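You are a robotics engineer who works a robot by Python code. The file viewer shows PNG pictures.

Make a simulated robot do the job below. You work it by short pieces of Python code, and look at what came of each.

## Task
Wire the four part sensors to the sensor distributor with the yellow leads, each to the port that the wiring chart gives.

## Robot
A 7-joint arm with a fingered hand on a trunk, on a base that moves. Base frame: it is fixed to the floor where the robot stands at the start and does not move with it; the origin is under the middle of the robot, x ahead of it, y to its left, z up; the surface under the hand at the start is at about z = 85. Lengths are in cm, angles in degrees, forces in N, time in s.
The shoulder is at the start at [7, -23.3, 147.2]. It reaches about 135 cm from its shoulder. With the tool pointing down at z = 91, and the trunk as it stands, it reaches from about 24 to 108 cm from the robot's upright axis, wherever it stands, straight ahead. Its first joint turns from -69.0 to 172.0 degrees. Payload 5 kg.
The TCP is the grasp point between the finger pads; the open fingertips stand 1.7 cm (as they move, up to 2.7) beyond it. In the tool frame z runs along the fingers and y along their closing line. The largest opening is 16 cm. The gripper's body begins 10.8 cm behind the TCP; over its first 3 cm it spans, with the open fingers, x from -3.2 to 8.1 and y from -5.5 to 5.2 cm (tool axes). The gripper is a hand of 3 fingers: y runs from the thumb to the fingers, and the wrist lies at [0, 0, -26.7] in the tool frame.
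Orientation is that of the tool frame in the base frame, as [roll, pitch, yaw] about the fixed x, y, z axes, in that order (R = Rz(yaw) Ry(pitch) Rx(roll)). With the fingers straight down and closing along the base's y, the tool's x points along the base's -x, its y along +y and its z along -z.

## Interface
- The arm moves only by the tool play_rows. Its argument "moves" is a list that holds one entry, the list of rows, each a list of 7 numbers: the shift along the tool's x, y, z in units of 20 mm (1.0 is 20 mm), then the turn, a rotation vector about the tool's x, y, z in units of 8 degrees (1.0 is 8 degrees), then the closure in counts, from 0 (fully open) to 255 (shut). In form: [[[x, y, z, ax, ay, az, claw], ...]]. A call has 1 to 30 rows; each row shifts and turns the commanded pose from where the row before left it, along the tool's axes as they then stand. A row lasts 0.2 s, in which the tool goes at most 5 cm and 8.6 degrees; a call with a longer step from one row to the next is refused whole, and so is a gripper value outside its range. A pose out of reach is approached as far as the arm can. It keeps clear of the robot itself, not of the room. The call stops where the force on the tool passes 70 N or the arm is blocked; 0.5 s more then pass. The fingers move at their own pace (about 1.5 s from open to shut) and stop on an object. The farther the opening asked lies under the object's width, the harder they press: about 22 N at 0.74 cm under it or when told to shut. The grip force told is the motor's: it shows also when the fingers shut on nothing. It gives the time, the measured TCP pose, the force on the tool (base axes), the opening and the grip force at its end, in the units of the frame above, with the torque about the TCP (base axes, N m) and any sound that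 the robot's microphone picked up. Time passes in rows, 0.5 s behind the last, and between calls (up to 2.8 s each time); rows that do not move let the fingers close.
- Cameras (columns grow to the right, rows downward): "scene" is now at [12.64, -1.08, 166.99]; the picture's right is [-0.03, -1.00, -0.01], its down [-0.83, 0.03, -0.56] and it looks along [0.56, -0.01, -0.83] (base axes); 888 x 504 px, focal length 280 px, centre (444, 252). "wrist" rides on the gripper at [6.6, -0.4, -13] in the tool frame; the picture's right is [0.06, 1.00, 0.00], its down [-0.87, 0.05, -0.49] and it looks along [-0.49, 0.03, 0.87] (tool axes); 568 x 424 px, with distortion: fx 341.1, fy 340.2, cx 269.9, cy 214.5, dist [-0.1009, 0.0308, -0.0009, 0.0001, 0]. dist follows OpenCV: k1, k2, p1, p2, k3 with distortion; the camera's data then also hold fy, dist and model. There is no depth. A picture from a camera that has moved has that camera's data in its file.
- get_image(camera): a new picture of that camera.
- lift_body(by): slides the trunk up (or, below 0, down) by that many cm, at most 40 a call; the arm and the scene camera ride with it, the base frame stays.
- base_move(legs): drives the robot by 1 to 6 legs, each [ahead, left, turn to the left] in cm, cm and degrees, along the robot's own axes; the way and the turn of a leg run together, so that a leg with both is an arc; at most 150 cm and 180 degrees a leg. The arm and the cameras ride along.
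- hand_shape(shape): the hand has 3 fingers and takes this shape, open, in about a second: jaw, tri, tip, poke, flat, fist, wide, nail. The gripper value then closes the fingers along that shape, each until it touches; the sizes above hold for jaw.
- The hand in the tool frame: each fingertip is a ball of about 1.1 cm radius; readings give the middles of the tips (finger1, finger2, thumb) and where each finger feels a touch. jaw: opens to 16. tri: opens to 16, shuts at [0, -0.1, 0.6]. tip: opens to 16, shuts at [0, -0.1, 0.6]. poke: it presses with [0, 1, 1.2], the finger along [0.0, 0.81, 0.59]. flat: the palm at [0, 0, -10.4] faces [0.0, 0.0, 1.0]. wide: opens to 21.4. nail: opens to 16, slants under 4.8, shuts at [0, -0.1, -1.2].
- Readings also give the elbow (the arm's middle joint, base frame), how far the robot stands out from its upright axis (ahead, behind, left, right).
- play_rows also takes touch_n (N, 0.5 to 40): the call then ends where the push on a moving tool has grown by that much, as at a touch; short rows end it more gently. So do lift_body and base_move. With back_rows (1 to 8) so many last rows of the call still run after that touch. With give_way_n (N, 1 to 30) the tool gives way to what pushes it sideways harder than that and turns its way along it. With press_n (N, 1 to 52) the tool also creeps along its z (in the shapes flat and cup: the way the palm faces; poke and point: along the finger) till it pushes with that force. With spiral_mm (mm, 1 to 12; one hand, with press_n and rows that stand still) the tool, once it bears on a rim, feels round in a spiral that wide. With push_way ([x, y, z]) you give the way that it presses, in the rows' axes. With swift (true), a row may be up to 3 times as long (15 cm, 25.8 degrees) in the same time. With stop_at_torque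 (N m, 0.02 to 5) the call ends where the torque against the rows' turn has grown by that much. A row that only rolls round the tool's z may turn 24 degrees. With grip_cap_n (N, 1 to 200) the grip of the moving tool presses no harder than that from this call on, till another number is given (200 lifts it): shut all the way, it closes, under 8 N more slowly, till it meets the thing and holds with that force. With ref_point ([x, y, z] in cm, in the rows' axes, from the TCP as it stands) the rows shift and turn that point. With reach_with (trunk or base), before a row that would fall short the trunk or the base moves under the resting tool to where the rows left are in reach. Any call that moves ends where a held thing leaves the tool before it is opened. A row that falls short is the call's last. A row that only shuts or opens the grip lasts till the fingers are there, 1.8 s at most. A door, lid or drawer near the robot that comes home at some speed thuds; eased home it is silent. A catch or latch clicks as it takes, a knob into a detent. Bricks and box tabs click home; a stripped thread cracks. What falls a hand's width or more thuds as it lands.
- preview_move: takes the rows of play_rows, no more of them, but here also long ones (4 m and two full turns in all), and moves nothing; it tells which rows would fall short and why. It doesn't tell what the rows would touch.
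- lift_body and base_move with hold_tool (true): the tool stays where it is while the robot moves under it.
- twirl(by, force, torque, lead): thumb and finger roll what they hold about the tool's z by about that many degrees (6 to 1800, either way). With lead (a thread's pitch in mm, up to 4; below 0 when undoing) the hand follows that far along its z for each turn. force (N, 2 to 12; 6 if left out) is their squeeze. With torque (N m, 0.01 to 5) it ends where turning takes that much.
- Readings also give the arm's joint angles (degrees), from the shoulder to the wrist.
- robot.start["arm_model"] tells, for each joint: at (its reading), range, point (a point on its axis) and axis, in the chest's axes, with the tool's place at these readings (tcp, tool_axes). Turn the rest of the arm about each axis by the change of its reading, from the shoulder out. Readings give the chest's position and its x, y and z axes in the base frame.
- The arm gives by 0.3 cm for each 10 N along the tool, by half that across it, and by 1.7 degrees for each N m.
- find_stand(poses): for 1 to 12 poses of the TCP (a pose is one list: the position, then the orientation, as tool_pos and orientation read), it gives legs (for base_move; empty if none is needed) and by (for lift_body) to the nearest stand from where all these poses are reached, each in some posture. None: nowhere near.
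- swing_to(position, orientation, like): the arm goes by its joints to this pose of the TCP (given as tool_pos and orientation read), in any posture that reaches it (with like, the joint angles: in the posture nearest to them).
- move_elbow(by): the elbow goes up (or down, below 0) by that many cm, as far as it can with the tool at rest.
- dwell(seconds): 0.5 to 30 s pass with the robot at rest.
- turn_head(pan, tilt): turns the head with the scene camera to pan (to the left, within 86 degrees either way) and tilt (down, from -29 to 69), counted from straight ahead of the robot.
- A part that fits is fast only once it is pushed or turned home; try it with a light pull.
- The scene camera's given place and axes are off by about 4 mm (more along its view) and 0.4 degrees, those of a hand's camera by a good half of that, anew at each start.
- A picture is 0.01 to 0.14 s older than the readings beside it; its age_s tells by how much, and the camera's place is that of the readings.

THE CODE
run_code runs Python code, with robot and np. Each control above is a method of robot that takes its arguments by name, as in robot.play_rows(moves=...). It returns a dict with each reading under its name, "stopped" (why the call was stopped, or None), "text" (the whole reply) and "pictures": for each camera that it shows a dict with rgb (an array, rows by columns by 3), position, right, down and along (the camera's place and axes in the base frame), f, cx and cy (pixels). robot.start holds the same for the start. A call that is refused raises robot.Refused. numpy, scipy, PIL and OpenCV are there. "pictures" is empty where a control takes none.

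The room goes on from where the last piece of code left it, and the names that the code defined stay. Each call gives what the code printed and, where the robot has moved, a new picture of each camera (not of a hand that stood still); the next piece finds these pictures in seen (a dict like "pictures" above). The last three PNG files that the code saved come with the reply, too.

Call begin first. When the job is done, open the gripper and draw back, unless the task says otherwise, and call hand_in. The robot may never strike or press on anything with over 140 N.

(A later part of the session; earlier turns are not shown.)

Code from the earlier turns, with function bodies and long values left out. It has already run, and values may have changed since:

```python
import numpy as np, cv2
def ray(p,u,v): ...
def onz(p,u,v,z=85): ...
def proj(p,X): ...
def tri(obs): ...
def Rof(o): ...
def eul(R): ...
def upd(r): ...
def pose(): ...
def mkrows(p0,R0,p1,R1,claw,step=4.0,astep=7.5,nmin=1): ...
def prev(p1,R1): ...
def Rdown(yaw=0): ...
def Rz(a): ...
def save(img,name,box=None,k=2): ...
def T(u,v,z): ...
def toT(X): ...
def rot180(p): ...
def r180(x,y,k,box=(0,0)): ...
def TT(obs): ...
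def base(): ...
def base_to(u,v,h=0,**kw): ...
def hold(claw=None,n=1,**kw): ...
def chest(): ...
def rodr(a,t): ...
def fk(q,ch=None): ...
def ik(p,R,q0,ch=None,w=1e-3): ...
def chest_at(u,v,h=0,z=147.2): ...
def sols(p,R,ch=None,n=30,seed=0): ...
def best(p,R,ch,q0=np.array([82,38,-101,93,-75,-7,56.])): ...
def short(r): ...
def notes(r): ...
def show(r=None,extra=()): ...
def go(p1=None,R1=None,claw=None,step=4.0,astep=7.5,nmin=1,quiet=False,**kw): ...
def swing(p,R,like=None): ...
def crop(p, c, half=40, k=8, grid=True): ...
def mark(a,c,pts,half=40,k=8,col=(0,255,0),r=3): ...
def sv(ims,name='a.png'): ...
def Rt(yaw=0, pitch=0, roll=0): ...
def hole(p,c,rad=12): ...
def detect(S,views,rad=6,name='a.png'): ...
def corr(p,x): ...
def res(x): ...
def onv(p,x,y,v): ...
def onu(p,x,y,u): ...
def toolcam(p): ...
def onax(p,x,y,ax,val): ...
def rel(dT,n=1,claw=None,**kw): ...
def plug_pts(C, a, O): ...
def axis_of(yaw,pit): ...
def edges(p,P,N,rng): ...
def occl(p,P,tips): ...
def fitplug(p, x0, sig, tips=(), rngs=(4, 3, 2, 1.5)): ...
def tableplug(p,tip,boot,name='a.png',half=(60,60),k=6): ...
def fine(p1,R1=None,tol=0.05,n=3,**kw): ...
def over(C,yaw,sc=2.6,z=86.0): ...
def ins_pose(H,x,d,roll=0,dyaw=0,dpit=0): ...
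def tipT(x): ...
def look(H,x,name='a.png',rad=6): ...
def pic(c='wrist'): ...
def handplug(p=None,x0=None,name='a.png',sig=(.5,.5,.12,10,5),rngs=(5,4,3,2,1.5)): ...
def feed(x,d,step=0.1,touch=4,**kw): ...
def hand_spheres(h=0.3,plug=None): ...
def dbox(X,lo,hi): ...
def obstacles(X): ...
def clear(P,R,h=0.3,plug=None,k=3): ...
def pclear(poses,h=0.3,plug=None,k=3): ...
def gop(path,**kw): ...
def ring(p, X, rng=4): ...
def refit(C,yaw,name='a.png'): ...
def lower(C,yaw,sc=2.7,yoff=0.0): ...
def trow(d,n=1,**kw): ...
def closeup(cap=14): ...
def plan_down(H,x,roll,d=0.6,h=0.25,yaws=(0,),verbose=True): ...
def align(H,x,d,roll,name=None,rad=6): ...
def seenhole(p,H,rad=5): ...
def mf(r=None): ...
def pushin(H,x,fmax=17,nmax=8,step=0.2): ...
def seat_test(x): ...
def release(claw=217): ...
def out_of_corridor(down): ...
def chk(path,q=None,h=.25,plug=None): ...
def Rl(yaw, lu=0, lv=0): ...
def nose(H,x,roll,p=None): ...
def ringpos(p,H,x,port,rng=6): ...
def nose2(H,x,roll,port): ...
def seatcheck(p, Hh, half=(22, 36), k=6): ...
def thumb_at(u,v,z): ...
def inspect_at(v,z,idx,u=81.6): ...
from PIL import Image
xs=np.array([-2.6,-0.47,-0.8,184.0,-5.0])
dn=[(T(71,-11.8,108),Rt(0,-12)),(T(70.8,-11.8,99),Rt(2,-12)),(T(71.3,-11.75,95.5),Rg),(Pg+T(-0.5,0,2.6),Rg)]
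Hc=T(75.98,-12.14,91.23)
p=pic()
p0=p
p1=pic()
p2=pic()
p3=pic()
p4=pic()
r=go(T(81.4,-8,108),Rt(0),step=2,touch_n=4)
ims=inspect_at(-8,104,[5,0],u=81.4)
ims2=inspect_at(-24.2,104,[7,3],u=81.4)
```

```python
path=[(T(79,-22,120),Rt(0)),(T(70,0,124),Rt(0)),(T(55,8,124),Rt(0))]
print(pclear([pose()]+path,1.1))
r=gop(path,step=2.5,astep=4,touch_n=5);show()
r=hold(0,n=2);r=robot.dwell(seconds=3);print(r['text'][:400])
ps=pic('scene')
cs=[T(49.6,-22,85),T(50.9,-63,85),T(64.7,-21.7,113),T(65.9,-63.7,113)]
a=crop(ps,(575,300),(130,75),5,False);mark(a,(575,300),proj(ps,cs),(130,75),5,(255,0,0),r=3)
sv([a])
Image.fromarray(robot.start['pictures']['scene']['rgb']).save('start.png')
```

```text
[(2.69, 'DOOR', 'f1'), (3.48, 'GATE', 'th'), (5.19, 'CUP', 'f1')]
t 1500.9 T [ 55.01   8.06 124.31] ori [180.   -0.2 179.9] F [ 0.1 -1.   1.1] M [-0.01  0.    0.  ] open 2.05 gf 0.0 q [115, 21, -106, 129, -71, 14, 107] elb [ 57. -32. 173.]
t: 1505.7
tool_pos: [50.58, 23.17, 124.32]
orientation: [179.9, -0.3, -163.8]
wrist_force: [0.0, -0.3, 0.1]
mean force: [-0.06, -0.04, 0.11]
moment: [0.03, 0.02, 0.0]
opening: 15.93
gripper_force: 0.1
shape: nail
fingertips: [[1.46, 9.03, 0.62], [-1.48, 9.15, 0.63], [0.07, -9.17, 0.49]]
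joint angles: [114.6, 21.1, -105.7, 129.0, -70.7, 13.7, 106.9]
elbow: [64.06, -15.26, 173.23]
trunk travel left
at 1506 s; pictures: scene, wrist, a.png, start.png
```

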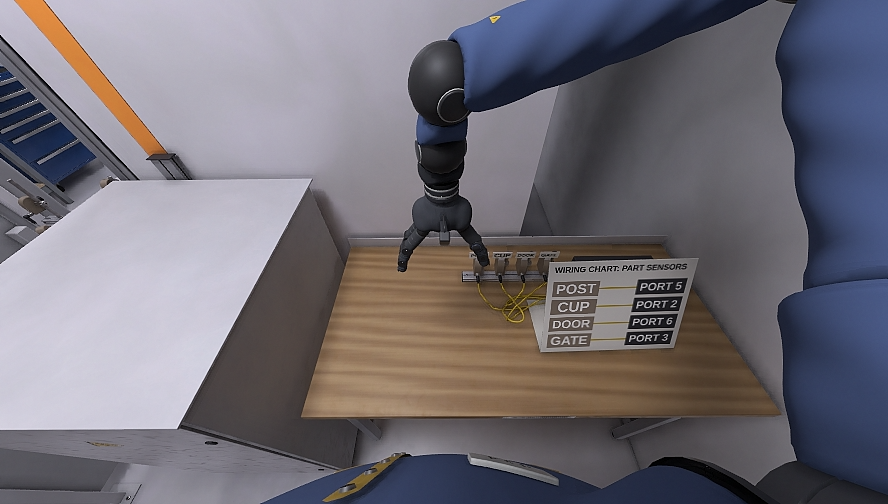

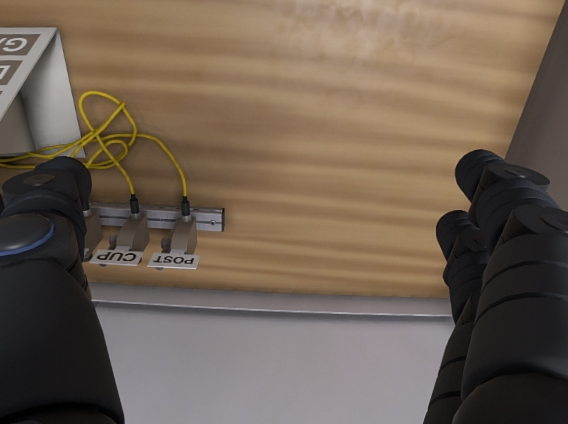

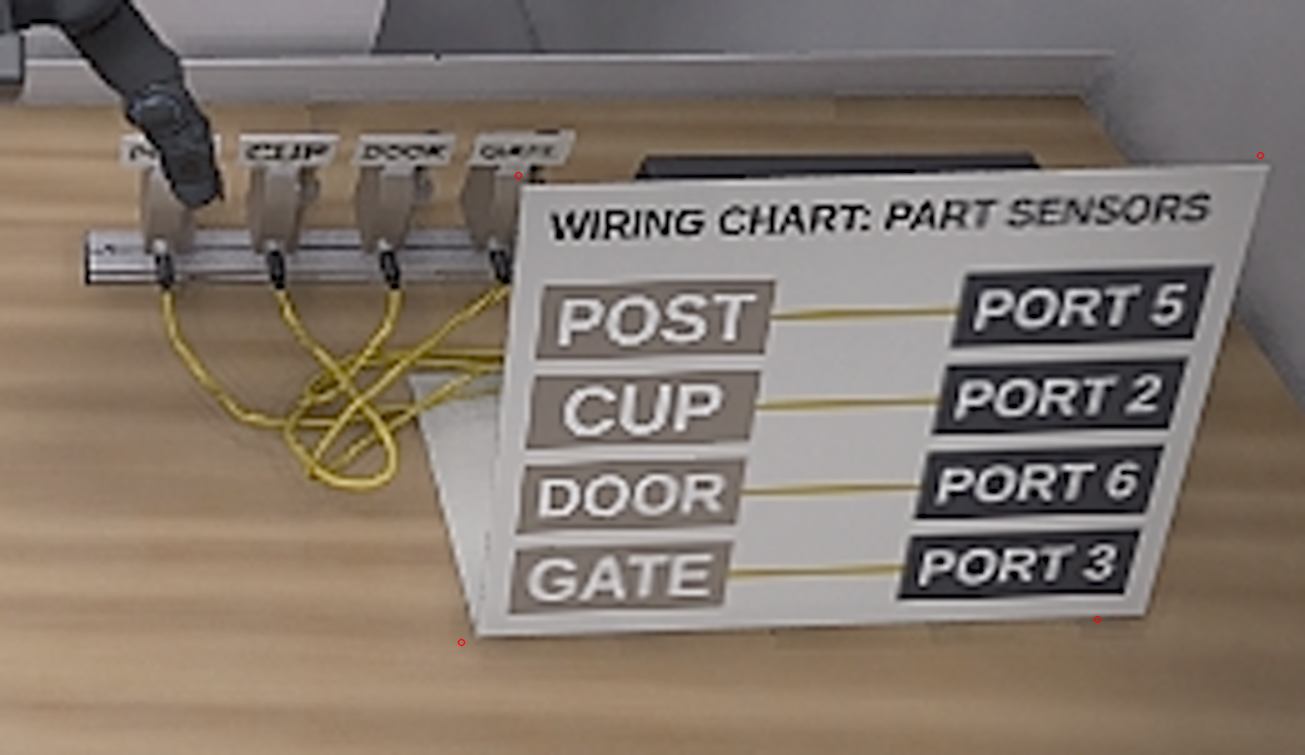

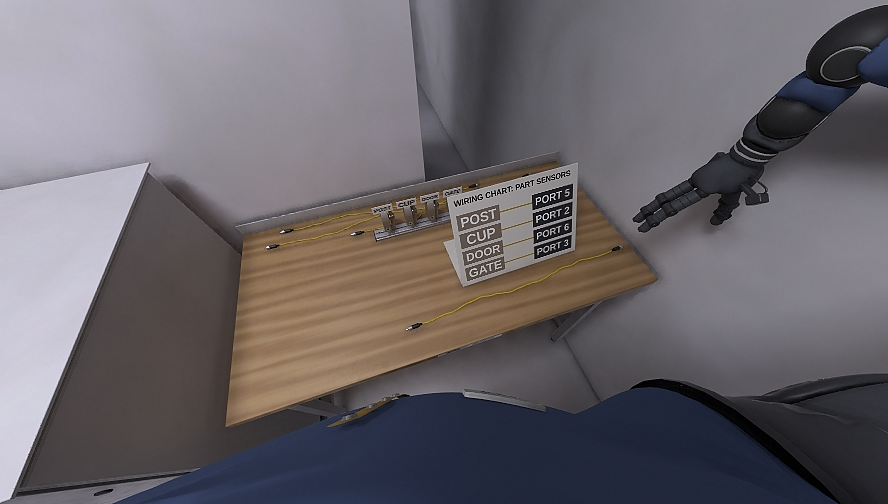

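```python
def onz_(p,c,r_,z):
    d=np.array(p['along'])+np.array(p['right'])*(c-p['cx'])/p['f']+np.array(p['down'])*(r_-p['cy'])/p['f']
    O=np.array(p['position']);return np.round(toT(O+d*(z-O[2])/d[2]),1)
s0=robot.start['pictures']['scene']
print('start',onz_(s0,464,287,85),onz_(s0,575,251,85),onz_(s0,447,196,113),onz_(s0,578,162,113))
print('now  ',onz_(ps,540.6,352.4,85),onz_(ps,674,347.8,85),onz_(ps,549.4,262,113),onz_(ps,699,258,113))
```

```text
start [ 49.6 -23.4  85. ] [ 50.6 -65.6  85. ] [ 63.8 -22.2 113. ] [ 64.9 -63.6 113. ]
now   [ 49.8 -23.3  85. ] [ 51.  -66.3  85. ] [ 63.8 -21.8 113. ] [ 65.  -63.8 113. ]
at 1506 s; pictures: none, as the robot has not moved
```

Request:
hand_in()

```text
Handed in.
```

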